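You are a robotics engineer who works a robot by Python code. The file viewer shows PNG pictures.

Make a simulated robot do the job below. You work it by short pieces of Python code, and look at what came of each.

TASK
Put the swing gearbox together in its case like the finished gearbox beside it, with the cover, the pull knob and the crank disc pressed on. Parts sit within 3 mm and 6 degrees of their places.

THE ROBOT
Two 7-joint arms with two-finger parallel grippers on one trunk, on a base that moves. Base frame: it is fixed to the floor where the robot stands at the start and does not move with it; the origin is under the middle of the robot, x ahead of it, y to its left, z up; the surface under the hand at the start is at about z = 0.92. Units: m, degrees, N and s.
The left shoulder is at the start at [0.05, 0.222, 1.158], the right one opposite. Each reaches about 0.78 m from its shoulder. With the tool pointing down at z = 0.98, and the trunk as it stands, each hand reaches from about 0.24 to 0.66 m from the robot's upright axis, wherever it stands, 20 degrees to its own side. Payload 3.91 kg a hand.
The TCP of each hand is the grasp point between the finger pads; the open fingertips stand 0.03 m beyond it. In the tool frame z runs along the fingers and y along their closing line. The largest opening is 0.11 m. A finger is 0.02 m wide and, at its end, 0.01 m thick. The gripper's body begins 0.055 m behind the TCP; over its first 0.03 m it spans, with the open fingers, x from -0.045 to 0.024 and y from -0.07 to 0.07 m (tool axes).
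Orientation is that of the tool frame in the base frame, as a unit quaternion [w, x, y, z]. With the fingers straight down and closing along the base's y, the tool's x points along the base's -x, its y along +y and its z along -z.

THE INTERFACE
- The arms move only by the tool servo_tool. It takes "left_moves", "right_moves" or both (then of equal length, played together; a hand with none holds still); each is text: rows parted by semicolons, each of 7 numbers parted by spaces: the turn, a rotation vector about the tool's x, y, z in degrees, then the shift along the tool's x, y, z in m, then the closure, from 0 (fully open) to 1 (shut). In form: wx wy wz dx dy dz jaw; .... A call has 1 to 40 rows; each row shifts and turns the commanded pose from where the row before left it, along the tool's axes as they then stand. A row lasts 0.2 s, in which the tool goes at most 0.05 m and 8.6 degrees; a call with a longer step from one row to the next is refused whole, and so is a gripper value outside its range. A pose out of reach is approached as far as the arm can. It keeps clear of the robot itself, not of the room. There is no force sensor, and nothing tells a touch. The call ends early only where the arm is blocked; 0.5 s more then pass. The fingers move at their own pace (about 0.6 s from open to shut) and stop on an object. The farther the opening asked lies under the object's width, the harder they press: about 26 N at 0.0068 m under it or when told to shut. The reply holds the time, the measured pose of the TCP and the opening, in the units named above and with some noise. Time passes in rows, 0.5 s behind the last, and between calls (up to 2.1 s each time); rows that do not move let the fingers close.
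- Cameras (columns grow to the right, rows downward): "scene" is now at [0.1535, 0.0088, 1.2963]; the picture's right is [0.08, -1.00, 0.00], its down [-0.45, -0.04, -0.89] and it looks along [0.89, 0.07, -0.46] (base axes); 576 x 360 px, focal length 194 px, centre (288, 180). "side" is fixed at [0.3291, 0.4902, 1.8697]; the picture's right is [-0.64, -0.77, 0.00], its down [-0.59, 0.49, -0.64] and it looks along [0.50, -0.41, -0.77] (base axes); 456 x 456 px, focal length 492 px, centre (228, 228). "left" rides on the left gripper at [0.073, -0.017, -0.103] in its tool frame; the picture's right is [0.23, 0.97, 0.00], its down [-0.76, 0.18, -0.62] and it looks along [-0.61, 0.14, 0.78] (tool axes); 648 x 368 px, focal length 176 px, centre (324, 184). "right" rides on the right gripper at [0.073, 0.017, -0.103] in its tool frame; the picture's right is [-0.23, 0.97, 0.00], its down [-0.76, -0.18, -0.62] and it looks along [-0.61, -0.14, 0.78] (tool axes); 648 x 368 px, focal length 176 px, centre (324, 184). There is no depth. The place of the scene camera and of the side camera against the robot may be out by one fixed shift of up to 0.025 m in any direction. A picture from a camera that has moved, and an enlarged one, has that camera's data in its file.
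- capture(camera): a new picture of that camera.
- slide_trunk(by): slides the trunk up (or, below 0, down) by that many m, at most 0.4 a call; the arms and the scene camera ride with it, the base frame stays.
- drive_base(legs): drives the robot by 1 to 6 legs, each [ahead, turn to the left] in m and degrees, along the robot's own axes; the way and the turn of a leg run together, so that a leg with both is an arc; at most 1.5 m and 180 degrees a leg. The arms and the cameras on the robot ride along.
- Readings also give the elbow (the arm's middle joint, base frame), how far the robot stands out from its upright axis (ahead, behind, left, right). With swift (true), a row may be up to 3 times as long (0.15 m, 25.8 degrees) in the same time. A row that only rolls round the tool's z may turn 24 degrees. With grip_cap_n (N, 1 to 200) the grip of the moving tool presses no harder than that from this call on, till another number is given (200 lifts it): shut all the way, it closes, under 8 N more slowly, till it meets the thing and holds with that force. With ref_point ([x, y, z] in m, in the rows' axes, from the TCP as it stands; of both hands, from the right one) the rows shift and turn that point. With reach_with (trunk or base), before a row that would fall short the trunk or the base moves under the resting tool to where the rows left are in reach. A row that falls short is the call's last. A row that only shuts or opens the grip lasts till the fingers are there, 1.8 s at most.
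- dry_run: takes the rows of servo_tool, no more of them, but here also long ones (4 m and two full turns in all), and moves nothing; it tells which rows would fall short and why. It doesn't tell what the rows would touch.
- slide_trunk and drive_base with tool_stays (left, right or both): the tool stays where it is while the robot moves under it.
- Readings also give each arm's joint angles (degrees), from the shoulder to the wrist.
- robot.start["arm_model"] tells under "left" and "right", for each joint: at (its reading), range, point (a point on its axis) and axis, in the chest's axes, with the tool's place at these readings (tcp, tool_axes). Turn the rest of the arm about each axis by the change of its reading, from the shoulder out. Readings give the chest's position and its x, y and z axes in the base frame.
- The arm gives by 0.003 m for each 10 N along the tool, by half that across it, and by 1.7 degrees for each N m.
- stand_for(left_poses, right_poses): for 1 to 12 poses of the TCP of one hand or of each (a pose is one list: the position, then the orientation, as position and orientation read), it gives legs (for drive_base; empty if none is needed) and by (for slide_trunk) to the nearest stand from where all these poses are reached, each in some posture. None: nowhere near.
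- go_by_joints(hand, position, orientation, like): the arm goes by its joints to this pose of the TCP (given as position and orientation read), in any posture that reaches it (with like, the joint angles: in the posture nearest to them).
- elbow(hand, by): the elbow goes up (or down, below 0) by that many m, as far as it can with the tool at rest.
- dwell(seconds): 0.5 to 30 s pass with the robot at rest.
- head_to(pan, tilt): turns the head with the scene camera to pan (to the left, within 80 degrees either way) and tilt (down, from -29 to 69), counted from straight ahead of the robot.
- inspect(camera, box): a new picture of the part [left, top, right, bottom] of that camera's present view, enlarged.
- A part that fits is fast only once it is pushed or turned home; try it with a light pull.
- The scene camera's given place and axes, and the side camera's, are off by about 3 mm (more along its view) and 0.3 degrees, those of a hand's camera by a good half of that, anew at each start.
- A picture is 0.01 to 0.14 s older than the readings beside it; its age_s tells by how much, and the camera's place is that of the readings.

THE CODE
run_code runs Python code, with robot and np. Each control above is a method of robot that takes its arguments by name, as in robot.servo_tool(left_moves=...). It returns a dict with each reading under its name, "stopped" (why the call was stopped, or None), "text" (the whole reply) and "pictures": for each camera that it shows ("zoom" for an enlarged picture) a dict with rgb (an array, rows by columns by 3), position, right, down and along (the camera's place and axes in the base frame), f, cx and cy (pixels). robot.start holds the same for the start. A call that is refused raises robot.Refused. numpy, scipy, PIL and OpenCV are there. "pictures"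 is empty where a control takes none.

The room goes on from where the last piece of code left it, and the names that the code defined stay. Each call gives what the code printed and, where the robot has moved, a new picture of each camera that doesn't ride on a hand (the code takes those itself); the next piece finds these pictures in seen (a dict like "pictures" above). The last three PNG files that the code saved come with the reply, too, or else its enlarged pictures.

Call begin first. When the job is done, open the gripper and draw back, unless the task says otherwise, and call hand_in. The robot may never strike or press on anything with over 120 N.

Request:
begin()

```text
The code runs in /workdir/runs/start0.
t: 0.0
left_position: [0.3805, 0.1335, 1.2488]
left_orientation: [0.0, 0.0, 1.0, 0.0]
left_opening: 0.1098
left_joint angles: [123.8, 32.0, -80.8, 89.8, -58.7, 115.2, -112.6]
left_elbow: [0.2676, 0.365, 1.3066]
right_position: [0.2978, -0.4672, 1.1589]
right_orientation: [0.0, 0.0, 1.0, 0.0]
right_opening: 0.11
right_joint angles: [100.9, -5.4, 62.5, 102.4, 71.8, 114.7, 76.3]
right_elbow: [0.3411, -0.2122, 1.225]
trunk travel left (down, up): [-0.4, 0.082]
robot x, y, heading: [0.0005, -0.0008, 0.0]
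stands out: [0.426, 0.293, 0.429, 0.538]
chest position: [0.0003, -0.0005, 1.1583]
chest axes: [[1.0, 0.0, 0.0], [0.0, 1.0, 0.0], [0.0, 0.0, 1.0]]
head pan, tilt: [4.5, 27.1]
at 0 s; pictures: scene, side
```

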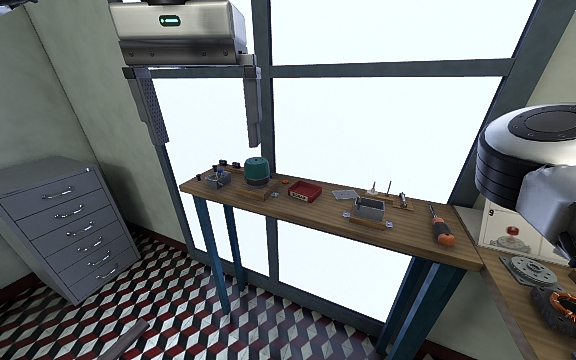

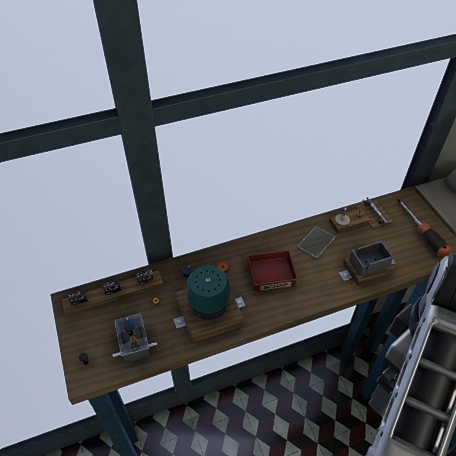

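```python
print(robot.start.keys())
print(robot.start['text'] if 'text' in robot.start else '')
for k,v in robot.start['pictures'].items():
    print(k,{a:(b if a!='rgb' else b.shape) for a,b in v.items()})
print(robot.start['arm_model'])
from PIL import Image
def save(p,name,s=1):
    im=Image.fromarray(p['rgb'] if isinstance(p,dict) else p)
    if s!=1: im=im.resize((int(im.width*s),int(im.height*s)),Image.LANCZOS)
    im.save(name)
r=robot.inspect(camera='side',box=[300,180,420,300]); save(r['pictures']['zoom'],'a.png'); print(r['pictures']['zoom']['rgb'].shape)
r=robot.inspect(camera='side',box=[60,260,180,380]); save(r['pictures']['zoom'],'b.png')
r=robot.inspect(camera='side',box=[170,230,310,370]); save(r['pictures']['zoom'],'c.png')
```

```text
dict_keys(['stopped', 'text', 't', 'left_position', 'left_orientation', 'left_opening', 'left_joint angles', 'left_elbow', 'right_position', 'right_orientation', 'right_opening', 'right_joint angles', 'right_elbow', 'trunk travel left (down, up)', 'robot x, y, heading', 'stands out', 'chest position', 'chest axes', 'head pan, tilt', 'pictures', 'arm_model'])
t: 0.0
left_position: [0.3805, 0.1335, 1.2488]
left_orientation: [0.0, 0.0, 1.0, 0.0]
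left_opening: 0.1098
left_joint angles: [123.8, 32.0, -80.8, 89.8, -58.7, 115.2, -112.6]
left_elbow: [0.2676, 0.365, 1.3066]
right_position: [0.2978, -0.4672, 1.1589]
right_orientation: [0.0, 0.0, 1.0, 0.0]
right_opening: 0.11
right_joint angles: [100.9, -5.4, 62.5, 102.4, 71.8, 114.7, 76.3]
right_elbow: [0.3411, -0.2122, 1.225]
trunk travel left (down, up): [-0.4, 0.082]
robot x, y, heading: [0.0005, -0.0008, 0.0]
stands out: [0.426, 0.293, 0.429, 0.538]
chest position: [0.0003, -0.0005, 1.1583]
chest axes: [[1.0, 0.0, 0.0], [0.0, 1.0, 0.0], [0.0, 0.0, 1.0]]
head pan, tilt: [4.5, 27.1]
scene {'position': array([0.1535, 0.0088, 1.2963]), 'right': array([ 0.0776, -0.997 ,  0.    ]), 'down': array([-0.4544, -0.0354, -0.8901]), 'along': array([ 0.8874,  0.0691, -0.4557]), 'f': 194.2, 'cx': 288.0, 'cy': 180.0, 'age_s': 0.029, 'rgb': (360, 576, 3)}
right {'position': array([ 0.2255, -0.4513,  1.2627]), 'right': array([2.281e-01, 9.736e-01, 4.000e-04]), 'down': array([ 0.762 , -0.1788,  0.6224]), 'along': array([ 0.6061, -0.1416, -0.7827]), 'f': 176.3, 'cx': 324.0, 'cy': 184.0, 'age_s': 0.052, 'rgb': (368, 648, 3)}
left {'position': array([0.3095, 0.1166, 1.3529]), 'right': array([-2.262e-01,  9.740e-01, -5.000e-04]), 'down': array([0.7611, 0.1771, 0.6239]), 'along': array([ 0.6078,  0.1408, -0.7815]), 'f': 176.3, 'cx': 324.0, 'cy': 184.0, 'age_s': 0.025, 'rgb': (368, 648, 3)}
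side {'position': array([0.3291, 0.4902, 1.8697]), 'right': array([-0.6374, -0.7705,  0.    ]), 'down': array([-0.5898,  0.4879, -0.6435]), 'along': array([ 0.4958, -0.4102, -0.7654]), 'f': 492.0, 'cx': 228.0, 'cy': 228.0, 'age_s': 0.089, 'rgb': (456, 456, 3)}
{'left': {'at': [123.82, 32.02, -80.82, 89.84, -58.66, 115.16, -112.61], 'range': [[-66.0, 170.0], [-23.0, 147.0], [-147.0, 147.0], [2.0, 144.0], [-164.0, 164.0], [-115.0, 115.0], [-172.0, 172.0]], 'point': [[0.05, 0.1578, 0.0], [0.05, 0.2222, 0.0], [0.1129, 0.2696, 0.0421], [0.2666, 0.3633, 0.1489], [0.3127, 0.297, 0.1975], [0.3809, 0.1333, 0.2808], [0.3809, 0.1333, 0.2258]], 'axis': [[0.0, -1.0, 0.0], [-0.5565, 0.0, 0.8308], [-0.7044, -0.5302, -0.4718], [0.6197, -0.1353, -0.7731], [-0.348, 0.8355, -0.4252], [0.9231, 0.3845, -0.0001], [0.0, 0.0001, 1.0]], 'slides': [False, False, False, False, False, False, False], 'tcp': [0.3809, 0.1333, 0.0908], 'tool_axes': [[-1.0, 0.0, 0.0], [0.0, 1.0, -0.0001], [0.0, -0.0001, -1.0]]}, 'right': {'at': [100.87, -5.39, 62.49, 102.4, 71.77, 114.71, 76.31], 'range': [[-66.0, 170.0], [-23.0, 147.0], [-147.0, 147.0], [2.0, 144.0], [-164.0, 164.0], [-115.0, 115.0], [-172.0, 172.0]], 'point': [[0.05, -0.1578, 0.0], [0.05, -0.2222, 0.0], [0.1373, -0.2139, 0.0168], [0.3409, -0.212, 0.0653], [0.3401, -0.2953, 0.1095], [0.298, -0.4681, 0.1913], [0.298, -0.4681, 0.1363]], 'axis': [[0.0, -1.0, 0.0], [0.1886, 0.0, -0.9821], [0.9777, 0.0939, 0.1877], [0.2098, -0.4599, -0.8628], [-0.2152, -0.8825, 0.4181], [0.9715, -0.2369, 0.0], [0.0, 0.0, -1.0]], 'slides': [False, False, False, False, False, False, False], 'tcp': [0.298, -0.4681, 0.0013], 'tool_axes': [[-1.0, 0.0002, 0.0], [0.0002, 1.0, 0.0], [0.0, 0.0, -1.0]]}}
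(456, 456, 3)
at 0 s; pictures: a.png, b.png, c.png
```

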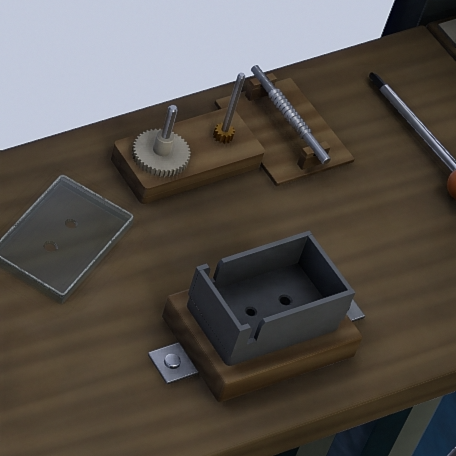

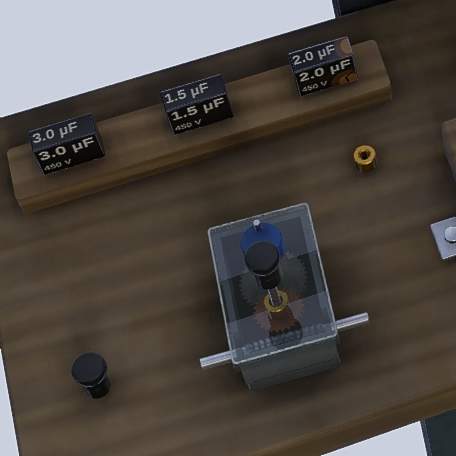

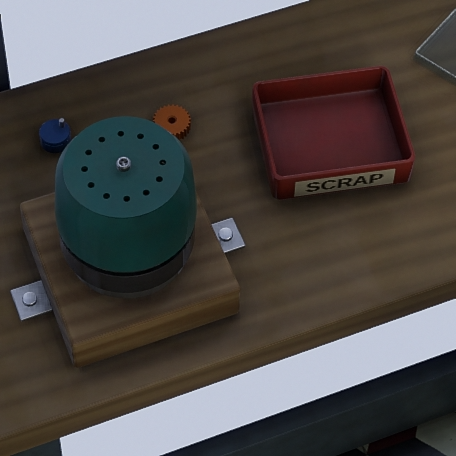

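```python
import cv2, json
from scipy.spatial.transform import Rotation as R
np.set_printoptions(precision=4,suppress=True)
def ray(p,u,v):
    d=np.array(p['along'])+np.array(p['right'])*(u-p['cx'])/p['f']+np.array(p['down'])*(v-p['cy'])/p['f']
    return np.array(p['position']),d/np.linalg.norm(d)
def onz(p,u,v,z):
    o,d=ray(p,u,v); return o+d*(z-o[2])/d[2]
def proj(p,X):
    X=np.array(X,float)-np.array(p['position']); 
    z=X@np.array(p['along'])
    return np.stack([p['cx']+p['f']*(X@np.array(p['right']))/z,p['cy']+p['f']*(X@np.array(p['down']))/z],-1)
def tri(obs):
    A=np.zeros((3,3));b=np.zeros(3)
    for p,u,v in obs:
        o,d=ray(p,u,v);M=np.eye(3)-np.outer(d,d);A+=M;b+=M@o
    X=np.linalg.solve(A,b)
    return X,[np.round(proj(p,X)-[u,v],1) for p,u,v in obs]
S=robot.start['pictures']['side'];C=robot.start['pictures']['scene']
print(tri([(S,72,402),(C,179,187)]))
print(tri([(S,84,358),(C,198,177)]))
print(tri([(S,345,275),(C,347,214)]))
for n,(u,v) in dict(c1=(72,402),c2=(51,294),c3=(414,186),knob=(85,361),ref=(135,350),case=(370,270),cover=(316,242),white=(342,222),brass=(156,301),orange=(223,267),blue=(186,272),worm=(377,212),fan=(208,310)).items():
    print(n,onz(S,u,v,0.92))
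r=robot.inspect(camera='scene',box=[170,130,310,230]); save(r['pictures']['zoom'],'a.png')
r=robot.inspect(camera='scene',box=[320,160,460,260]); save(r['pictures']['zoom'],'b.png')
r=robot.inspect(camera='side',box=[100,305,170,375]); save(r['pictures']['zoom'],'c.png',2)
```

```text
(array([0.7982, 0.497 , 0.9167]), [array([-0. ,  0.3]), array([ 0.1, -0.1])])
(array([0.8499, 0.4369, 0.9399]), [array([-0.3,  1.5]), array([ 0.6, -0.5])])
(array([ 0.6588, -0.1364,  0.924 ]), [array([ 0.2, -0.4]), array([-0.3,  0.2])])
c1 [0.7971 0.4966 0.92  ]
c2 [1.0494 0.4149 0.92  ]
c3 [ 0.737  -0.5032  0.92  ]
knob [0.8565 0.4352 0.92  ]
ref [0.8117 0.3428 0.92  ]
case [ 0.6318 -0.1939  0.92  ]
cover [ 0.7714 -0.1571  0.92  ]
white [ 0.7745 -0.2553  0.92  ]
brass [0.8824 0.2419 0.92  ]
orange [0.859  0.0671 0.92  ]
blue [0.9032 0.1431 0.92  ]
worm [ 0.7398 -0.351   0.92  ]
fan [0.7899 0.1664 0.92  ]
at 0 s; pictures: a.png, b.png, c.png
```

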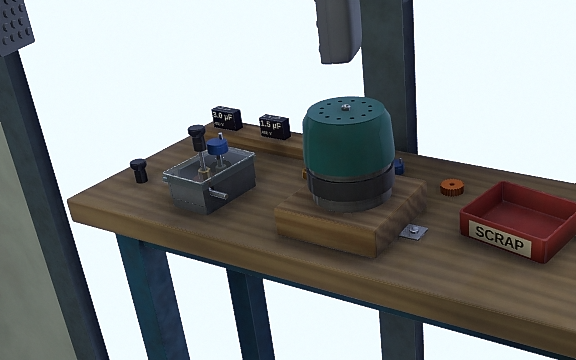

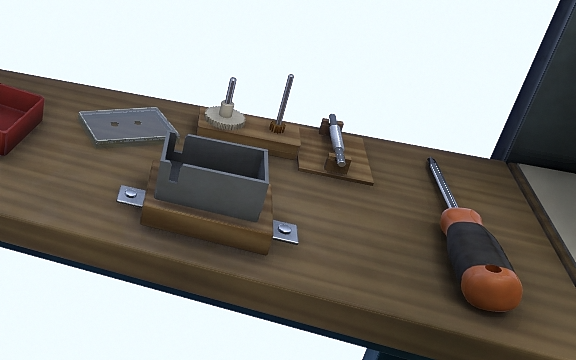

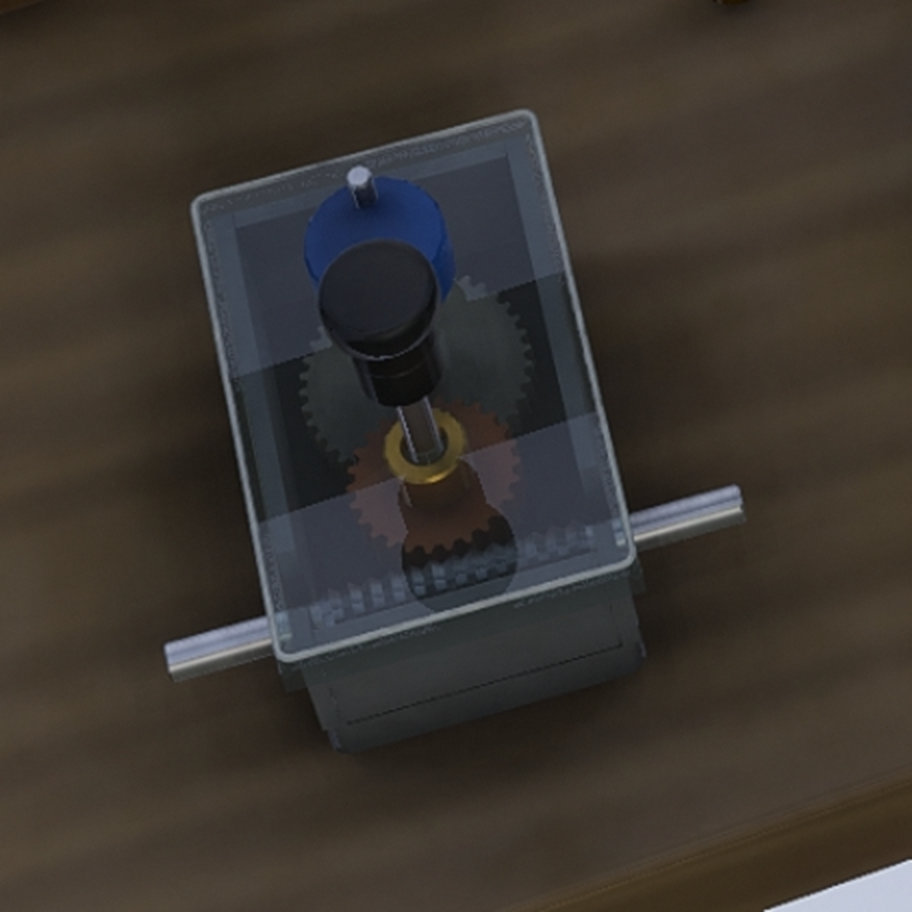

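```python
for i,(pan,tilt) in enumerate([(-55,40),(-15,60),(40,45)]):
    r=robot.head_to(pan=pan,tilt=tilt)
    p=robot.capture(camera='scene')['pictures']['scene']; save(p,'abc'[i]+'.png',1.5)
    globals()['H%d'%i]=p
print(r['text'])
```

```text
t: 4.8
left_position: [0.3804, 0.1335, 1.2488]
left_orientation: [0.0, 0.0, 1.0, 0.0]
left_opening: 0.1098
left_joint angles: [123.8, 32.0, -80.8, 89.8, -58.7, 115.2, -112.6]
left_elbow: [0.2676, 0.365, 1.3066]
right_position: [0.2978, -0.4672, 1.159]
right_orientation: [0.0, 0.0, 1.0, 0.0]
right_opening: 0.11
right_joint angles: [100.9, -5.4, 62.5, 102.4, 71.8, 114.7, 76.3]
right_elbow: [0.3411, -0.2122, 1.225]
trunk travel left (down, up): [-0.4, 0.082]
robot x, y, heading: [0.0005, -0.0008, 0.0]
stands out: [0.426, 0.293, 0.429, 0.538]
chest position: [0.0003, -0.0005, 1.1583]
chest axes: [[1.0, 0.0, 0.0], [0.0, 1.0, 0.0], [0.0, 0.0, 1.0]]
head pan, tilt: [40.0, 45.1]
at 5 s; pictures: scene, side, a.png, b.png, c.png
```

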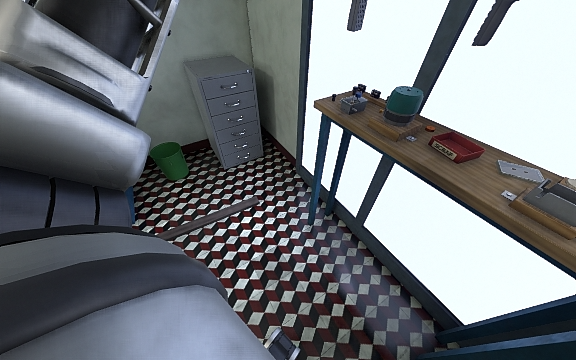

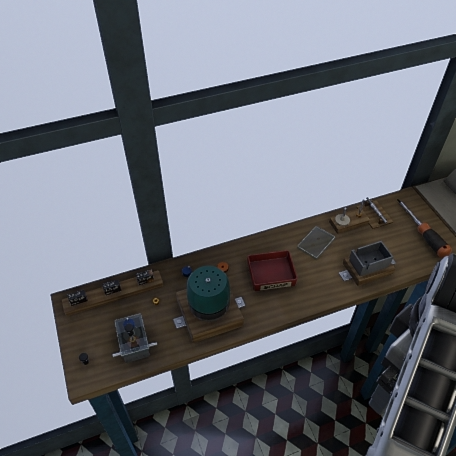

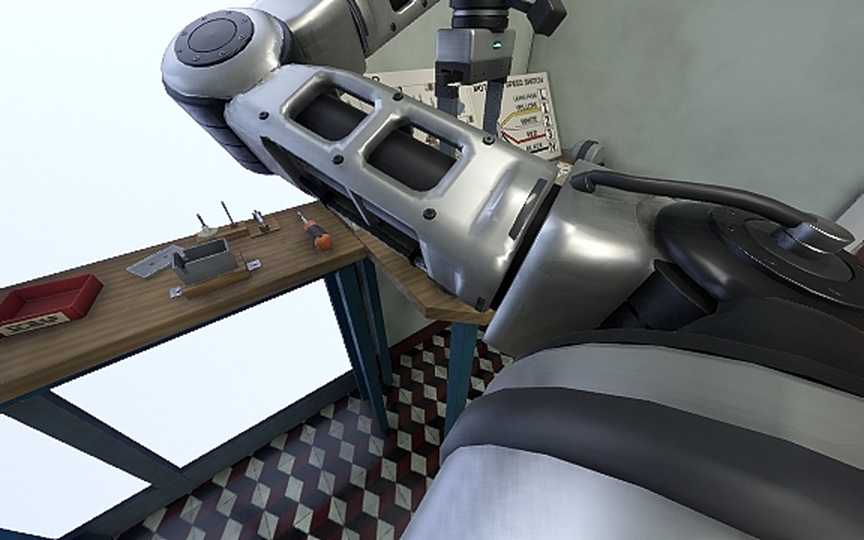

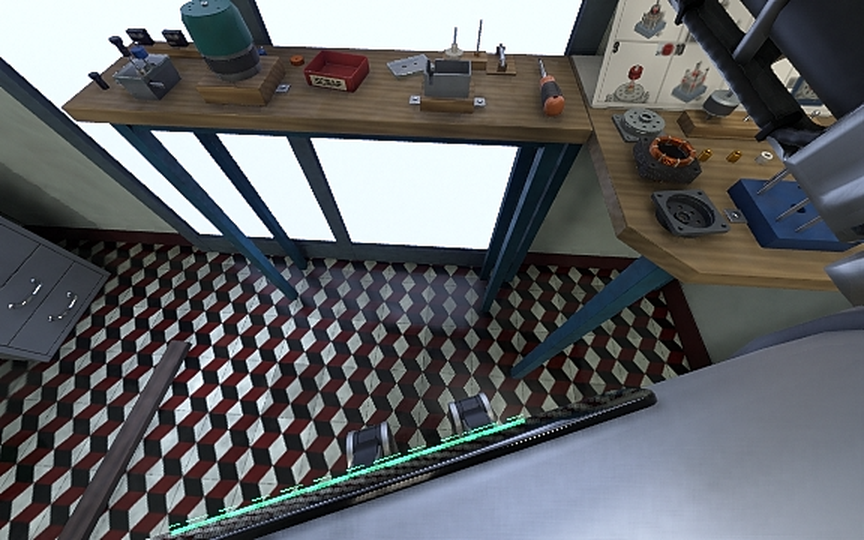

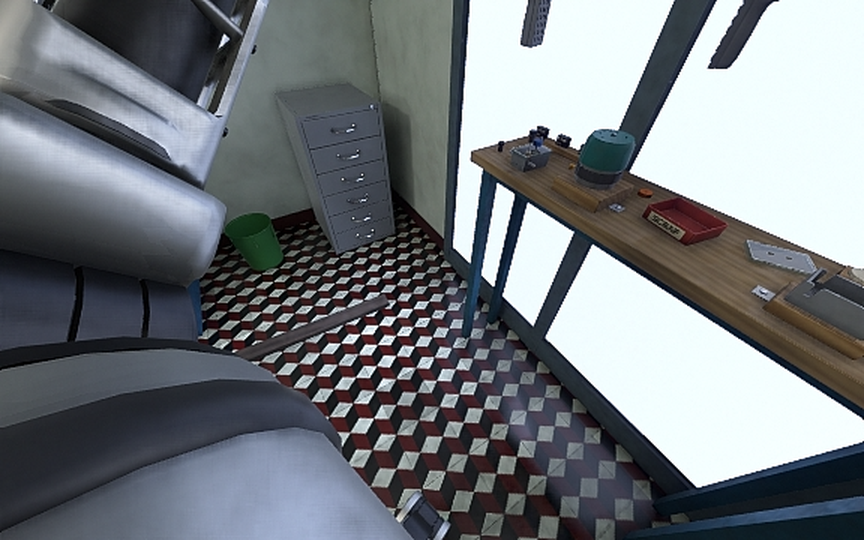

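```python
th=np.radians(-18)
U=np.array([np.cos(th),np.sin(th),0]);V=np.array([-np.sin(th),np.cos(th),0])
def uv(X): return np.array([X@U,X@V,X[2]])
for n,(u,v,z) in dict(tl=(63,105,.92),tr=(591,127,.92),b1=(625,223,.92),b2=(686,265,.92),b3=(832,281,.92),leg=(513,376,0),leg2=(486,312,0),leg3=(297,300,0),slat=(180,343,0),slat2=(80,530,0),w1=(370,428,0.1),w2=(468,396,0.1),wall=(400,262,0)).items():
    X=onz(H1,u/1.5,v/1.5,z);print(n,X,uv(X))
for n,(u,v,z) in dict(slat=(385,300,0),slat2=(240,355,0)).items():
    X=onz(H2,u/1.5,v/1.5,z);print(n,X,uv(X))
r=robot.head_to(pan=-30,tilt=35)
p=robot.capture(camera='right')['pictures']['right']; save(p,'a.png',1.5)
p=robot.capture(camera='left')['pictures']['left']; save(p,'b.png',1.5)
```

```text
tl [0.8214 0.5105 0.92  ] [0.6234 0.7393 0.92  ]
tr [ 0.5046 -0.4153  0.92  ] [ 0.6083 -0.2391  0.92  ]
b1 [ 0.2987 -0.3483  0.92  ] [ 0.3917 -0.2389  0.92  ]
b2 [ 0.2182 -0.384   0.92  ] [ 0.3262 -0.2978  0.92  ]
b3 [ 0.1517 -0.5431  0.92  ] [ 0.3122 -0.4697  0.92  ]
leg [ 0.2437 -0.3949  0.    ] [ 0.3538 -0.3003  0.    ]
leg2 [ 0.5331 -0.3854  0.    ] [ 0.6261 -0.2018  0.    ]
leg3 [0.8154 0.4409 0.    ] [0.6393 0.6713 0.    ]
slat [0.7387 0.933  0.    ] [0.4142 1.1156 0.    ]
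slat2 [0.1631 1.1482 0.    ] [-0.1997  1.1425  0.    ]
w1 [0.2017 0.1775 0.1   ] [0.137  0.2311 0.1   ]
w2 [ 0.2113 -0.1805  0.1   ] [ 0.2567 -0.1064  0.1   ]
wall [ 0.8948 -0.0631  0.    ] [0.8705 0.2165 0.    ]
slat [0.7322 0.9213 0.    ] [0.4117 1.1025 0.    ]
slat2 [0.0589 1.2042 0.    ] [-0.3161  1.1634  0.    ]
at 7 s; pictures: scene, side, a.png, b.png
```

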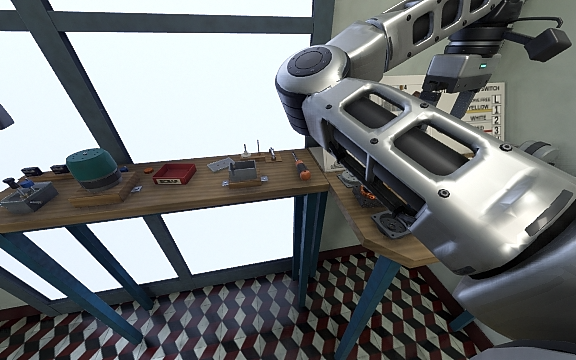

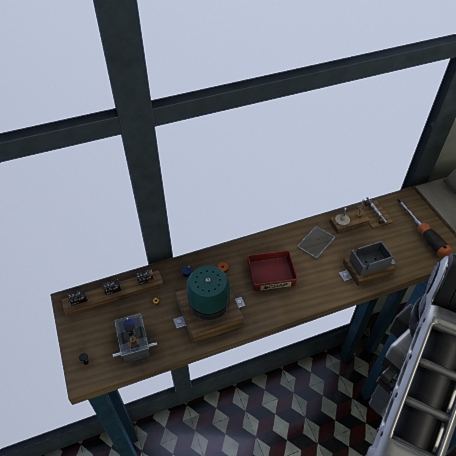

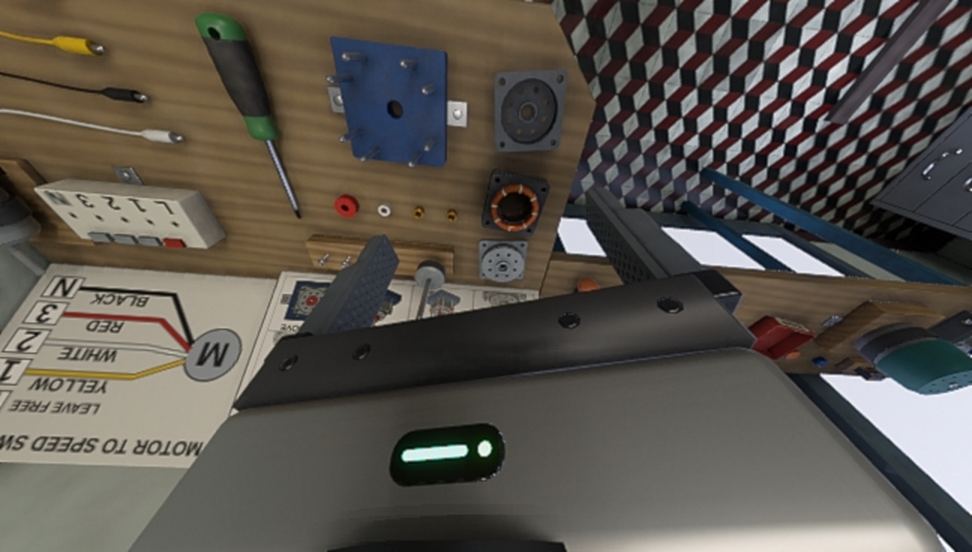

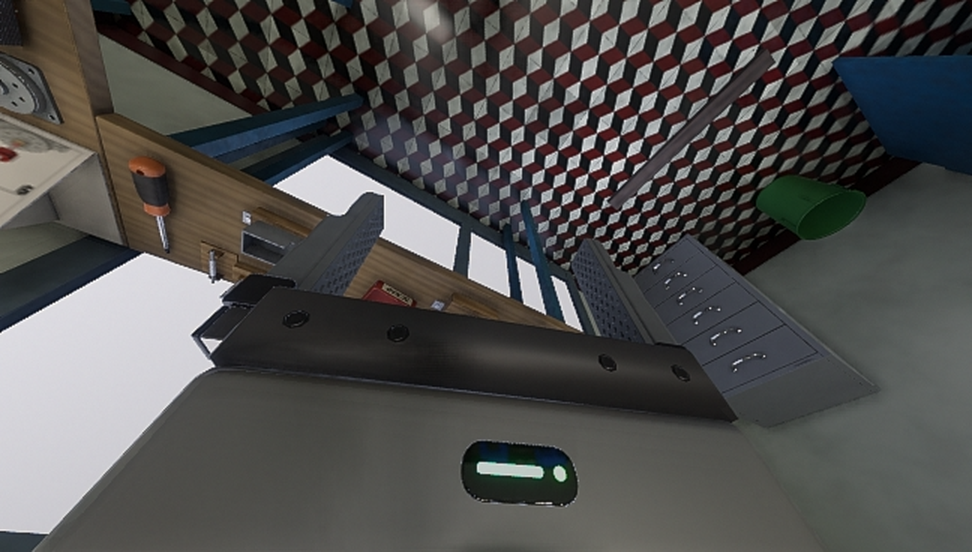

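```python
ST={'r':r}
JAW={'left':0.0,'right':0.0}
def q2R(q): return R.from_quat([q[1],q[2],q[3],q[0]])
def R2q(Rm):
    q=Rm.as_quat(); return [float(q[3]),float(q[0]),float(q[1]),float(q[2])]
def upd(r):
    if 'left_position' in r: ST['r']=r
    if r.get('stopped'): print('STOPPED:',r['stopped'])
    return r
def pose(h,r=None):
    r=r or ST['r']; return np.array(r[h+'_position']),q2R(r[h+'_orientation'])
def Rdown(yaw=0,pitch=0,roll=0):
    # yaw: heading of the tool's -x ; pitch>0 : fingers lean forward (to heading)
    return R.from_euler('z',yaw,degrees=True)*R.from_euler('y',-pitch,degrees=True)*R.from_euler('x',roll,degrees=True)*R.from_quat([0,1,0,0])
def rows_to(p0,R0,p1,R1,jaw,step=0.04,rstep=7,n=None):
    rv=(R0.inv()*R1).as_rotvec(degrees=True); d=np.array(p1)-p0
    if n is None: n=max(1,int(np.ceil(np.linalg.norm(d)/step)),int(np.ceil(np.linalg.norm(rv)/rstep)))
    out=[];Rc=R0
    for i in range(n):
        out.append(list(rv/n)+list(Rc.inv().apply(d/n))+[jaw]); Rc=Rc*R.from_rotvec(rv/n,degrees=True)
    return out
def fmt(rows): return '; '.join(' '.join('%.5f'%x for x in r) for r in rows)
def servo(h,rows,**k):
    for i in range(0,len(rows),40):
        r=upd(robot.servo_tool(**{h+'_moves':fmt(rows[i:i+40])},**k))
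        if r['stopped']: break
    JAW[h]=rows[-1][6]
    return r
def move(h,p=None,Rm=None,jaw=None,step=0.04,rstep=7,v=True,**k):
    p0,R0=pose(h); p=p0 if p is None else np.array(p,float); Rm=R0 if Rm is None else Rm
    r=servo(h,rows_to(p0,R0,p,Rm,JAW[h] if jaw is None else jaw,step,rstep),**k)
    p1,R1=pose(h)
    if v: print(h,'at',p1,'err mm',np.round((p1-p)*1000,1),'rot err',np.round((R1*Rm.inv()).as_rotvec(degrees=True),2),'open',r[h+'_opening'])
    return r
def dry(h,p,Rm):
    p0,R0=pose(h)
    rows=rows_to(p0,R0,p,Rm,JAW[h],n=8)
    print(robot.dry_run(**{h+'_moves':fmt(rows)})['text'])
def cap(c):
    r=upd(robot.capture(camera=c)); return r['pictures'][c]
def zoom(c,box):
    r=upd(robot.inspect(camera=c,box=[int(round(b)) for b in box])); return r['pictures']['zoom']
r=move('right',[0.34,-0.25,1.22],Rdown(10))
print(r['text'])
```

```text
right at [ 0.316  -0.3772  1.1857] err mm [ -24.  -127.2  -34.3] rot err [ 0.01 -0.11 -5.87] open 0.11
t: 7.8
left_position: [0.38, 0.1335, 1.2492]
left_orientation: [0.0, 0.0, 1.0, 0.0]
left_opening: 0.1098
left_joint angles: [123.8, 32.0, -80.8, 89.9, -58.7, 115.1, -112.6]
left_elbow: [0.2681, 0.3631, 1.3081]
right_position: [0.316, -0.3772, 1.1857]
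right_orientation: [0.001, -0.036, 0.999, 0.0]
right_opening: 0.11
right_joint angles: [106.1, -23.5, 63.4, 108.0, 63.6, 115.0, 81.8]
right_elbow: [0.3156, -0.1194, 1.2472]
right hand out of reach, approached as far as the arm can: row 3 (row 3: joint 2, 6 at its end (1 is at the shoulder); short by 0.018 m and 1.0 degrees)
right joints allow a turn about the tool's z of: [90.0, -250.0]
trunk travel left (down, up): [-0.4, 0.082]
robot x, y, heading: [0.0005, -0.0008, 0.0]
stands out: [0.426, 0.293, 0.429, 0.448]
chest position: [-0.0007, 0.001, 1.1575]
chest axes: [[1.0, 0.0, 0.0], [0.0, 1.0, 0.0001], [0.0, -0.0001, 1.0]]
head pan, tilt: [-30.0, 35.1]
at 8 s; pictures: scene, side
```

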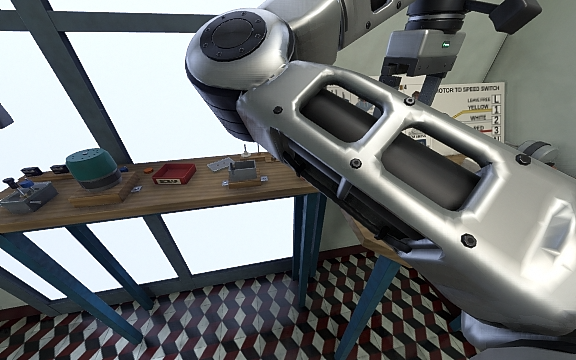

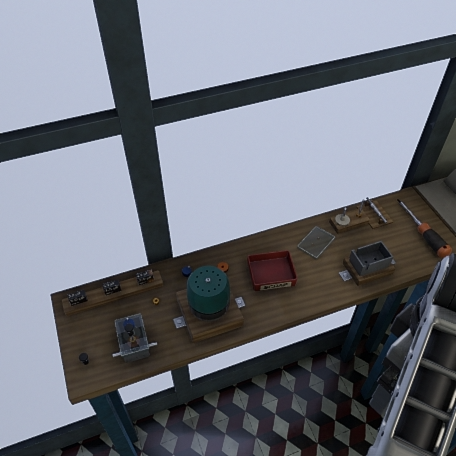

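```python
r=upd(robot.drive_base(legs=[[0,31]]))
print(r['robot x, y, heading'])
hd=r['robot x, y, heading'][2]
Rb=R.from_euler('z',hd,degrees=True)
try:
    r=upd(robot.go_by_joints(hand='right',position=list(Rb.apply([0.37,-0.22,1.2])),orientation=R2q(Rdown(hd)),like=[110,35,70,95,58,110,105]))
    print(r['text'])
except robot.Refused as e: print('refused',e)
r=upd(robot.head_to(pan=-45,tilt=40))
```

```text
[0.0022, -0.0039, 30.6]
refused it found no way there; nothing moved
at 11 s; pictures: scene, side
```

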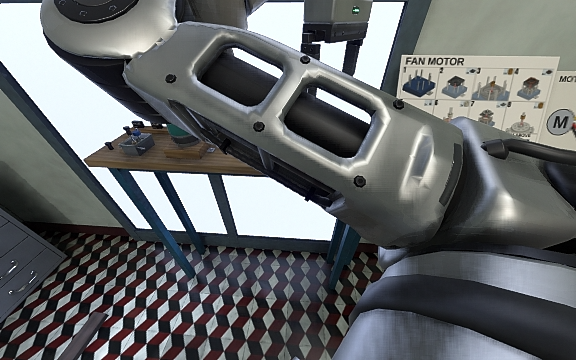

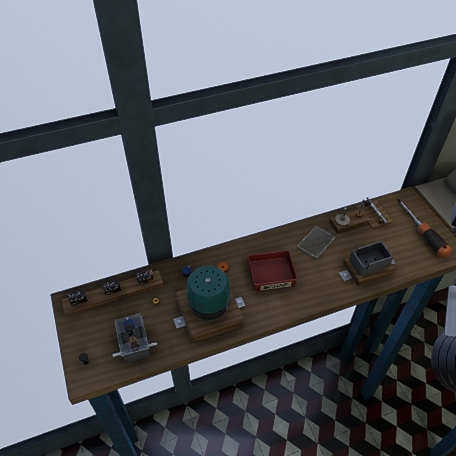

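```python
from scipy.optimize import least_squares
AM=robot.start['arm_model']
def fk(h,q):
    m=AM[h];T=np.eye(4);pts=[]
    for i in range(7):
        a=np.array(m['axis'][i]);a=a/np.linalg.norm(a);p=np.array(m['point'][i])
        pts.append(T[:3,:3]@p+T[:3,3])
        Rm=R.from_rotvec(a*np.radians(q[i]-m['at'][i])).as_matrix()
        Ti=np.eye(4);Ti[:3,:3]=Rm;Ti[:3,3]=p-Rm@p;T=T@Ti
    return T[:3,:3]@np.array(m['tcp'])+T[:3,3],R.from_matrix(T[:3,:3]@np.array(m['tool_axes']).T),np.array(pts)
def chest(r=None):
    r=r or ST['r'];return np.array(r['chest position']),R.from_matrix(np.array(r['chest axes']).T)
def ik(h,p,Rm,q0,w=1e-4,margin=0):
    rg=np.array(AM[h]['range']);lo=rg[:,0]+margin;hi=rg[:,1]-margin
    q0=np.clip(q0,lo+.01,hi-.01)
    def f(q):
        a,b,_=fk(h,q);return np.r_[(a-p)*10,(b*Rm.inv()).as_rotvec()*2,(q-q0)*w]
    s=least_squares(f,q0,bounds=(lo,hi));return s.x,np.linalg.norm(s.fun[:6])
def ikw(h,p,Rm,q0=None,**k):
    c,Rc=chest(); q0=ST['r'][h+'_joint angles'] if q0 is None else q0
    return ik(h,Rc.inv().apply(np.array(p)-c),Rc.inv()*Rm,np.array(q0,float),**k)
print(fk('right',ST['r']['right_joint angles'])[0])
for p in [[0.37,-0.22,0.04],[0.38,-0.134,0.09],[0.42,-0.25,0.0],[0.42,-0.22,-0.05],[0.42,-0.22,-0.15],[0.58,-0.22,-0.15],[0.58,-0.22,-0.05]]:
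    q,e=ik('right',np.array(p),Rdown(0),[110,35,70,95,58,110,105]);print(p,q.round(0),round(e,3),fk('right',q)[2][3])
r=upd(robot.elbow(hand='right',by=0.08));print(r['text'])
```

```text
[ 0.3173 -0.3775  0.0268]
[0.37, -0.22, 0.04] [164. -23. 147.  98.  32.  87. 146.] 0.38 [ 0.1446 -0.116   0.2622]
[0.38, -0.134, 0.09] [157. -23. 147.  73.  38. 108. 160.] 0.766 [ 0.1742 -0.116   0.2496]
[0.42, -0.25, 0.0] [155. -23. 147.  95.  34.  78. 146.] 0.107 [ 0.1836 -0.116   0.2447]
[0.42, -0.22, -0.05] [148. -23. 147.  97.  41.  76. 143.] 0.371 [ 0.2099 -0.116   0.2284]
[0.42, -0.22, -0.15] [136. -23. 147. 103.  52.  64. 134.] 0.436 [ 0.2545 -0.116   0.1895]
[0.58, -0.22, -0.15] [112. -23. 129.  58.  56.  77. 156.] 0.0 [ 0.3144 -0.1202  0.0931]
[0.58, -0.22, -0.05] [114. -23. 113.  50.  65.  95. 157.] 0.0 [ 0.3102 -0.123   0.107 ]
t: 11.5
left_position: [0.2589, 0.3099, 1.248]
left_orientation: [0.0, -0.265, 0.964, 0.0]
left_opening: 0.1098
left_joint angles: [123.7, 32.1, -80.8, 90.0, -58.7, 115.1, -112.5]
left_elbow: [0.0432, 0.448, 1.3048]
right_position: [0.4656, -0.1611, 1.1852]
right_orientation: [0.001, -0.3, 0.954, 0.0]
right_opening: 0.11
right_joint angles: [106.0, -23.5, 63.3, 107.9, 63.7, 115.2, 81.9]
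right_elbow: [0.3322, 0.06, 1.2455]
right hand out of reach, approached as far as the arm can: row 1
trunk travel left (down, up): [-0.401, 0.082]
robot x, y, heading: [0.0022, -0.0039, 30.6]
stands out: [0.426, 0.293, 0.43, 0.448]
chest position: [-0.0007, 0.0011, 1.1574]
chest axes: [[0.8598, 0.5106, 0.0], [-0.5106, 0.8598, 0.0], [0.0, 0.0, 1.0]]
head pan, tilt: [-45.1, 39.9]
at 12 s; pictures: scene, side
```

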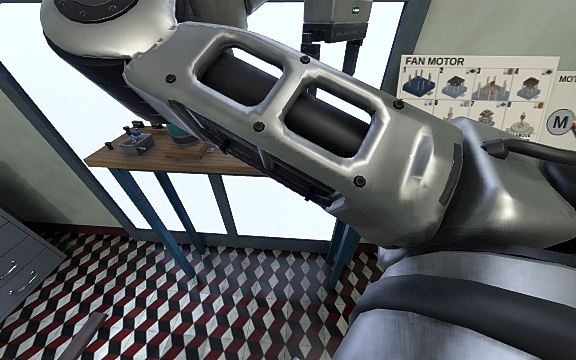

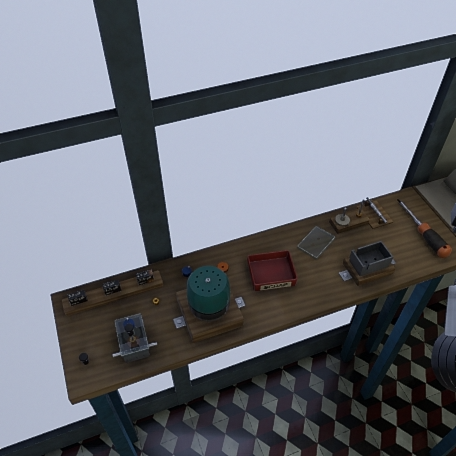

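```python
for p in [[0.37,-0.22,0.04],[0.38,-0.134,0.09],[0.42,-0.25,0.0],[0.42,-0.22,-0.05],[0.42,-0.22,-0.15],[0.58,-0.22,-0.15],[0.58,-0.22,-0.05]]:
    q,e=ik('right',np.array(p),Rdown(0),[110,35,-70,95,-58,110,-105]);print(p,q.round(0),round(e,3),fk('right',q)[2][3])
q1,e=ik('right',np.array([0.40,-0.22,0.04]),Rdown(0),[110,35,-70,95,-58,110,-105])
q0=np.array(ST['r']['right_joint angles'])
for t in np.linspace(0,1,7): 
    a,b,c=fk('right',q0+(q1-q0)*t);print(a,b.apply([0,0,1]),c[3])
try:
    r=upd(robot.go_by_joints(hand='right',position=list(Rb.apply([0.40,-0.22,1.2])),orientation=R2q(Rdown(hd)),like=list(q1)))
    print(r['text'])
except robot.Refused as e: print('refused',e)
```

```text
[0.37, -0.22, 0.04] [ 118.   50.  -80.  103.  -63.  115. -119.] 0.0 [ 0.2311 -0.4371  0.1001]
[0.38, -0.134, 0.09] [ 124.   32.  -81.   90.  -59.  115. -113.] 0.0 [ 0.2659 -0.3644  0.1489]
[0.42, -0.25, 0.0] [ 107.   51.  -76.   97.  -75.  115. -129.] 0.0 [ 0.2435 -0.4402  0.0636]
[0.42, -0.22, -0.05] [ 102.   50.  -78.  103.  -77.  108. -124.] 0.0 [ 0.2528 -0.4359  0.0467]
[0.42, -0.22, -0.15] [  92.   53.  -85.  109.  -86.   96. -124.] 0.0 [ 0.2451 -0.4476  0.0099]
[0.58, -0.22, -0.15] [  95.   28.  -91.   58.  -87.   93. -150.] 0.0 [ 0.3207 -0.3455  0.0226]
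[0.58, -0.22, -0.05] [ 104.   24.  -89.   50.  -84.  104. -154.] 0.0 [ 0.3207 -0.3259  0.0702]
[ 0.3173 -0.3775  0.0268] [ 0.0031 -0.0012 -1.    ] [ 0.3168 -0.12    0.0859]
[ 0.1955 -0.3988  0.1242] [-0.2171 -0.1991 -0.9556] [ 0.3251 -0.1738  0.1046]
[ 0.0985 -0.3285  0.1915] [-0.4492 -0.1419 -0.8821] [ 0.3239 -0.2271  0.118 ]
[ 0.0836 -0.2105  0.2142] [-0.5173  0.0894 -0.8511] [ 0.3148 -0.2792  0.125 ]
[ 0.1634 -0.1199  0.19  ] [-0.3666  0.284  -0.8859] [ 0.2986 -0.3301  0.1247]
[ 0.2936 -0.119   0.1272] [-0.1239  0.2594 -0.9578] [ 0.275  -0.3794  0.1169]
[ 0.4  -0.22  0.04] [ 0.  0. -1.] [ 0.2435 -0.4254  0.1011]
refused it found no way there; nothing moved
at 12 s; pictures: scene, side
```

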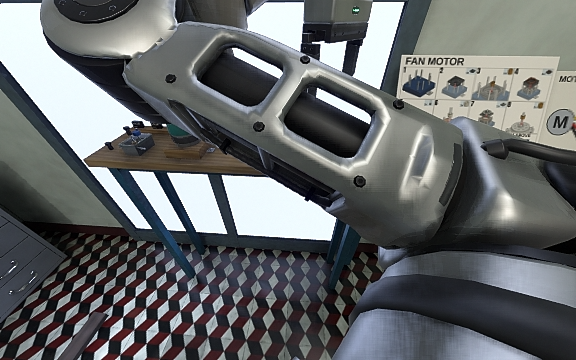

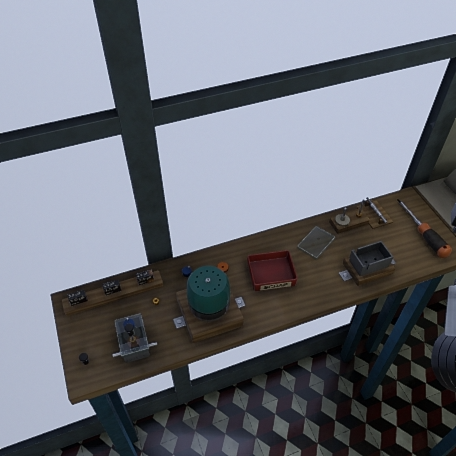

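```python
def goq(h,q,show=False):
    a,b,c=fk(h,q);cp,Rc=chest()
    try:
        r=upd(robot.go_by_joints(hand=h,position=[float(x) for x in cp+Rc.apply(a)],orientation=R2q(Rc*b),like=[float(x) for x in q]))
        print(h,r[h+'_position'],r[h+'_joint angles']);return True
    except robot.Refused as e: print('refused',e);return False
qs=[q0,np.array([80,-5,35,100,35,100,45]),np.array([65,10,0,95,0,100,0]),np.array([85,30,-40,95,-35,105,-55]),q1]
for qa,qb in zip(qs[:-1],qs[1:]):
  for t in np.linspace(0,1,3)[1:]: 
    a,b,c=fk('right',qa+(qb-qa)*t);print(a,b.apply([0,0,1]),c[3])
```

```text
[ 0.2532 -0.4346  0.0507] [-0.435  -0.2639 -0.8609] [ 0.3411 -0.1637  0.0284]
[ 0.2141 -0.4409  0.1148] [-0.8259 -0.3497 -0.4422] [ 0.3458 -0.2078 -0.0355]
[ 0.2139 -0.3563  0.1826] [-0.985  -0.154  -0.0777] [ 0.3391 -0.2413 -0.0711]
[ 0.2568 -0.2412  0.1898] [-0.9715  0.1677  0.1673] [ 0.3241 -0.274  -0.1057]
[ 0.2608 -0.1329  0.1691] [-0.8654  0.4746 -0.1609] [ 0.3273 -0.3177 -0.0548]
[ 0.3063 -0.0887  0.0992] [-0.6067  0.5683 -0.5558] [ 0.3145 -0.36   -0.0077]
[ 0.3562 -0.1235  0.0525] [-0.2661  0.3519 -0.8974] [ 0.2879 -0.3934  0.0558]
[ 0.4  -0.22  0.04] [ 0.  0. -1.] [ 0.2435 -0.4254  0.1011]
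at 12 s; pictures: none, as the robot has not moved
```

```python
qs=[q0,np.array([75,-10,40,95,55,70,60]),np.array([45,5,10,85,20,15,20]),np.array([50,20,-30,85,-40,25,-40]),np.array([80,35,-60,90,-65,70,-90]),q1]
for qa,qb in zip(qs[:-1],qs[1:]):
  for t in np.linspace(0,1,3)[1:]: 
    a,b,c=fk('right',qa+(qb-qa)*t);cp,Rc=chest();print(a,b.apply([0,0,1]),c[3],uv(cp+Rc.apply(a)))
```

```text
[ 0.3016 -0.4804  0.0469] [-0.3419 -0.5425 -0.7673] [ 0.3394 -0.1515  0.015 ] [ 0.5589 -0.0896  1.2043]
[ 0.3317 -0.5312  0.1162] [-0.4784 -0.865  -0.1511] [ 0.3393 -0.1833 -0.0616] [ 0.617  -0.1005  1.2736]
[ 0.433  -0.4728  0.2096] [-0.1908 -0.707   0.681 ] [ 0.3169 -0.2178 -0.1331] [0.64   0.0141 1.367 ]
[ 0.6044 -0.3512  0.1267] [ 0.5466 -0.2431  0.8013] [ 0.2734 -0.2517 -0.1955] [0.6617 0.2231 1.2841]
[ 0.6009 -0.1923  0.1451] [0.4888 0.2758 0.8277] [ 0.2781 -0.2833 -0.1823] [0.54   0.3254 1.3025]
[ 0.5898 -0.0551  0.0583] [0.4392 0.7419 0.5066] [ 0.278  -0.3147 -0.1687] [0.4296 0.4076 1.2157]
[0.5119 0.007  0.0402] [0.0744 0.9959 0.0506] [ 0.3011 -0.3472 -0.1015] [0.3316 0.3901 1.1976]
[ 0.4814 -0.0303 -0.0291] [-0.011   0.8192 -0.5734] [ 0.3016 -0.3788 -0.0342] [0.3394 0.3425 1.1283]
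[ 0.4442 -0.1139 -0.0073] [-0.0208  0.4472 -0.8942] [ 0.2839 -0.4027  0.0412] [0.3777 0.2594 1.1501]
[ 0.4  -0.22  0.04] [ 0.  0. -1.] [ 0.2435 -0.4254  0.1011] [0.4283 0.1562 1.1974]
at 12 s; pictures: none, as the robot has not moved
```

```python
qs=[q0,np.array([70,-12,40,90,65,65,55]),np.array([35,12,0,85,0,-10,0]),np.array([70,48,-50,80,-75,55,-70]),q1]
ok=True
for qa,qb in zip(qs[:-1],qs[1:]):
  for t in np.linspace(0,1,4)[1:]: 
    a,b,c=fk('right',qa+(qb-qa)*t);cp,Rc=chest();w=uv(cp+Rc.apply(a));print(a,b.apply([0,0,1]),c[3],w)
    if w[0]>0.75 or w[2]<1.1 or a[1]>-0.05: ok=False
print(ok)
if ok:
  for q in qs[1:]:
    if not goq('right',q): break
```

```text
[ 0.326  -0.4538  0.0279] [-0.2031 -0.425  -0.8821] [ 0.3344 -0.1377  0.0313] [ 0.5551 -0.0537  1.1853]
[ 0.3542 -0.5094  0.0524] [-0.3178 -0.7677 -0.5565] [ 0.3395 -0.1553 -0.0271] [ 0.6155 -0.0693  1.2098]
[ 0.4146 -0.5325  0.077 ] [-0.246  -0.9608 -0.1279] [ 0.3314 -0.173  -0.0861] [ 0.6726 -0.0391  1.2344]
[ 0.4654 -0.4841  0.1777] [-0.0721 -0.7732  0.6301] [ 0.3126 -0.2105 -0.141 ] [0.6698 0.031  1.3351]
[ 0.5863 -0.3741  0.1467] [ 0.4884 -0.3049  0.8176] [ 0.2791 -0.2477 -0.1893] [0.6669 0.1944 1.3041]
[ 0.67   -0.3037 -0.0335] [ 0.9364 -0.0537  0.3468] [ 0.2334 -0.2842 -0.227 ] [0.6694 0.3038 1.1239]
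[ 0.6415 -0.2164  0.0843] [0.6997 0.3632 0.6152] [ 0.2626 -0.3381 -0.1742] [0.5849 0.34   1.2417]
[ 0.6122 -0.1453  0.0618] [0.5235 0.8091 0.2669] [ 0.2692 -0.3883 -0.1155] [0.5121 0.3649 1.2192]
[ 0.6087 -0.2026 -0.0425] [ 0.5332  0.7299 -0.4277] [ 0.2522 -0.4332 -0.0599] [0.5529 0.3244 1.1149]
[ 0.5384 -0.1657 -0.012 ] [ 0.2786  0.6742 -0.684 ] [ 0.2637 -0.4302 -0.0065] [0.4788 0.296  1.1454]
[ 0.4666 -0.176   0.0096] [ 0.1008  0.4047 -0.9089] [ 0.2608 -0.4276  0.0484] [0.4392 0.2353 1.167 ]
[ 0.4  -0.22  0.04] [ 0.  0. -1.] [ 0.2435 -0.4254  0.1011] [0.4283 0.1562 1.1974]
True
right [0.628, -0.2456, 1.2338] [129.0, -20.0, 126.0, 90.6, -42.1, 50.9, 124.6]
refused it found no way there; nothing moved
at 15 s; pictures: scene, side
```

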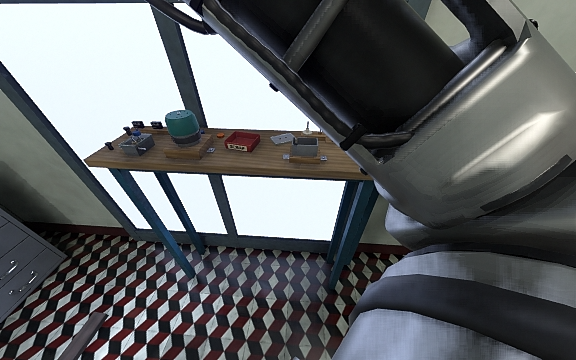

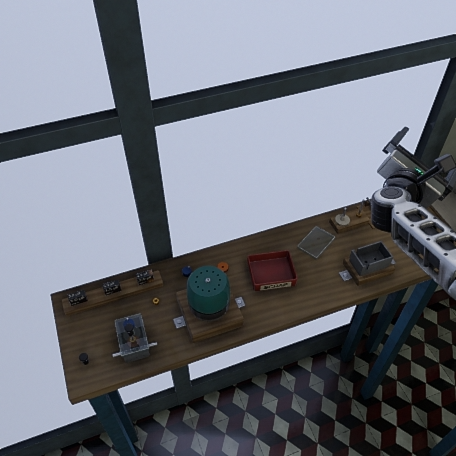

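```python
r=upd(robot.elbow(hand='right',by=-0.3));print(r['text'])
```

```text
t: 15.7
left_position: [0.2589, 0.3099, 1.248]
left_orientation: [0.0, -0.265, 0.964, 0.0]
left_opening: 0.1098
left_joint angles: [123.6, 32.2, -80.8, 90.2, -58.7, 115.0, -112.5]
left_elbow: [0.0426, 0.4515, 1.3086]
right_position: [0.628, -0.2456, 1.2339]
right_orientation: [0.303, 0.519, -0.542, 0.587]
right_opening: 0.11
right_joint angles: [129.0, -20.0, 126.0, 90.6, -42.1, 50.9, 124.6]
right_elbow: [0.3083, 0.0245, 1.3301]
right hand out of reach, approached as far as the arm can: row 1
trunk travel left (down, up): [-0.401, 0.082]
robot x, y, heading: [0.0022, -0.0039, 30.6]
stands out: [0.508, 0.293, 0.43, 0.579]
chest position: [-0.0001, -0.0013, 1.1596]
chest axes: [[0.8598, 0.5106, 0.0], [-0.5106, 0.8598, 0.0], [0.0, 0.0, 1.0]]
head pan, tilt: [-45.1, 39.9]
at 16 s; pictures: scene, side
```

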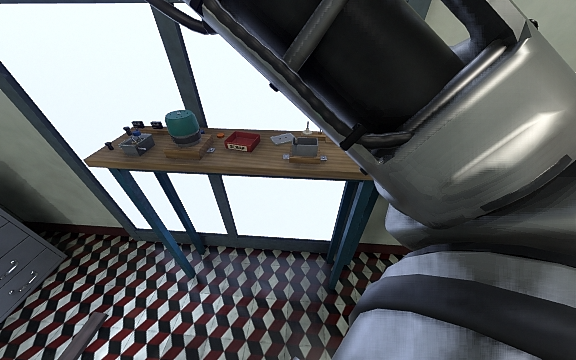

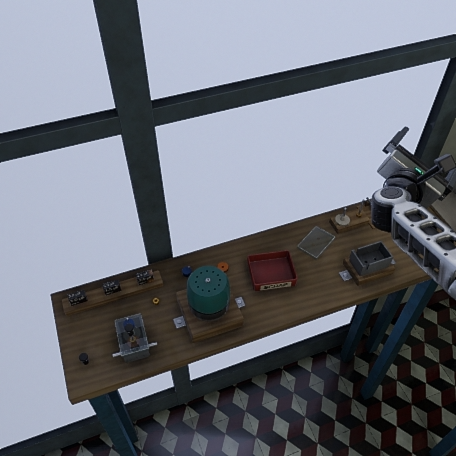

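```python
qc=np.array(ST['r']['right_joint angles'])
qs=[qc,np.array([105,5,110,35,-42,20,110]),np.array([85,5,10,35,-20,10,20]),np.array([90,25,-70,40,-50,35,-50]),q1]
ok=True
for qa,qb in zip(qs[:-1],qs[1:]):
  for t in np.linspace(0,1,4)[1:]: 
    a,b,c=fk('right',qa+(qb-qa)*t);cp,Rc=chest();w=uv(cp+Rc.apply(a));print(a,b.apply([0,0,1]),c[3],w)
```

```text
[ 0.5114 -0.5723  0.0907] [ 0.0143 -0.9973 -0.0721] [ 0.3081 -0.179   0.1432] [0.7678 0.0052 1.2503]
[ 0.6004 -0.5928  0.1043] [ 0.2805 -0.9595  0.0246] [ 0.3278 -0.223   0.1087] [0.8419 0.0586 1.2639]
[ 0.6794 -0.586   0.1009] [ 0.545  -0.8319  0.1042] [ 0.3366 -0.267   0.0697] [0.8889 0.1225 1.2605]
[ 0.6685 -0.5739  0.1934] [ 0.5331 -0.7391  0.4117] [ 0.341  -0.2676  0.0473] [0.8727 0.1223 1.353 ]
[ 0.6972 -0.4762  0.2559] [ 0.6224 -0.4788  0.6192] [ 0.3447 -0.2619  0.0232] [0.8182 0.2083 1.4155]
[ 0.7477 -0.3227  0.2391] [ 0.763  -0.1247  0.6342] [ 0.3468 -0.2517 -0.0062] [0.7362 0.3475 1.3987]
[ 0.7318 -0.2352  0.2638] [0.7023 0.2472 0.6676] [ 0.3433 -0.2769  0.0021] [0.66   0.3933 1.4234]
[ 0.7382 -0.1609  0.1894] [0.7181 0.5826 0.3806] [ 0.3371 -0.3029  0.0062] [0.6084 0.4471 1.349 ]
[ 0.7469 -0.1596  0.039 ] [ 0.7386  0.6602 -0.1363] [ 0.3277 -0.331   0.0069] [0.6131 0.4546 1.1986]
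[ 0.6259 -0.1079  0.0651] [ 0.3702  0.8081 -0.4582] [ 0.3079 -0.3648  0.0462] [0.4944 0.3978 1.2247]
[ 0.5026 -0.1355  0.0492] [ 0.1021  0.5426 -0.8338] [ 0.2791 -0.3965  0.0784] [0.4338 0.2869 1.2088]
[ 0.4  -0.22  0.04] [ 0.  0. -1.] [ 0.2435 -0.4254  0.1011] [0.4296 0.1541 1.1996]
at 16 s; pictures: none, as the robot has not moved
```

```python
r=upd(robot.drive_base(legs=[[0,35]]));print(r['robot x, y, heading'])
for q in qs[1:]:
    if not goq('right',q): break
```

```text
[0.0003, 0.0003, 65.3]
right [0.8148, 0.3734, 1.2596] [106.2, 5.2, 113.7, 35.8, -49.0, 20.3, 113.6]
right [0.6025, 0.5457, 1.3994] [93.3, -8.7, 62.9, 37.5, -102.2, 24.8, 50.7]
right [0.4554, 0.6136, 1.2031] [88.9, 24.7, -67.0, 40.0, -52.7, 35.7, -49.8]
right [0.3663, 0.2718, 1.2046] [116.6, 46.9, -81.0, 97.0, -66.6, 114.9, -123.3]
at 30 s; pictures: scene, side
```

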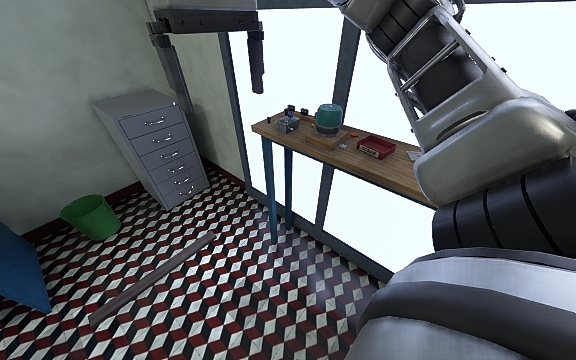

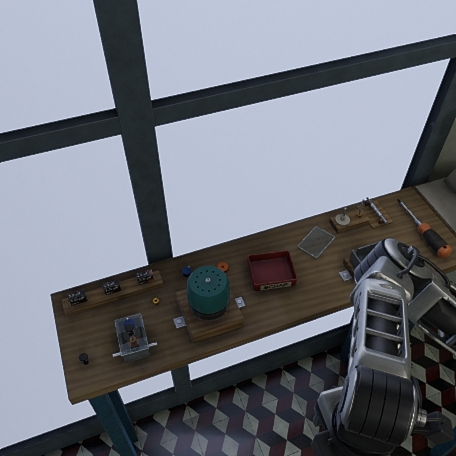

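```python
def W(u,v,z): return U*u+V*v+np.array([0,0,z])
r=upd(robot.drive_base(legs=[[0,30.2-65.3],[0.375,0],[0,-48.2]]));print(r['text'])
r=upd(robot.head_to(pan=0,tilt=45))
```

```text
t: 36.1
left_position: [0.7325, 0.1958, 1.2492]
left_orientation: [0.0, 0.16, 0.987, 0.0]
left_opening: 0.1098
left_joint angles: [122.9, 32.5, -80.9, 91.2, -59.2, 114.3, -112.3]
left_elbow: [0.6973, 0.4498, 1.3109]
right_position: [0.6377, -0.1456, 1.2047]
right_orientation: [0.0, 0.16, 0.987, 0.001]
right_opening: 0.11
right_joint angles: [116.5, 46.8, -80.9, 96.8, -66.6, 115.0, -123.3]
right_elbow: [0.4251, -0.2912, 1.2665]
trunk travel left (down, up): [-0.408, 0.075]
robot x, y, heading: [0.3313, 0.191, -18.5]
stands out: [0.448, 0.293, 0.431, 0.492]
chest position: [0.328, 0.1899, 1.1659]
chest axes: [[0.9487, -0.3161, 0.0], [0.3161, 0.9487, 0.0001], [0.0, -0.0001, 1.0]]
head pan, tilt: [-45.1, 39.9]
at 38 s; pictures: scene, side
```

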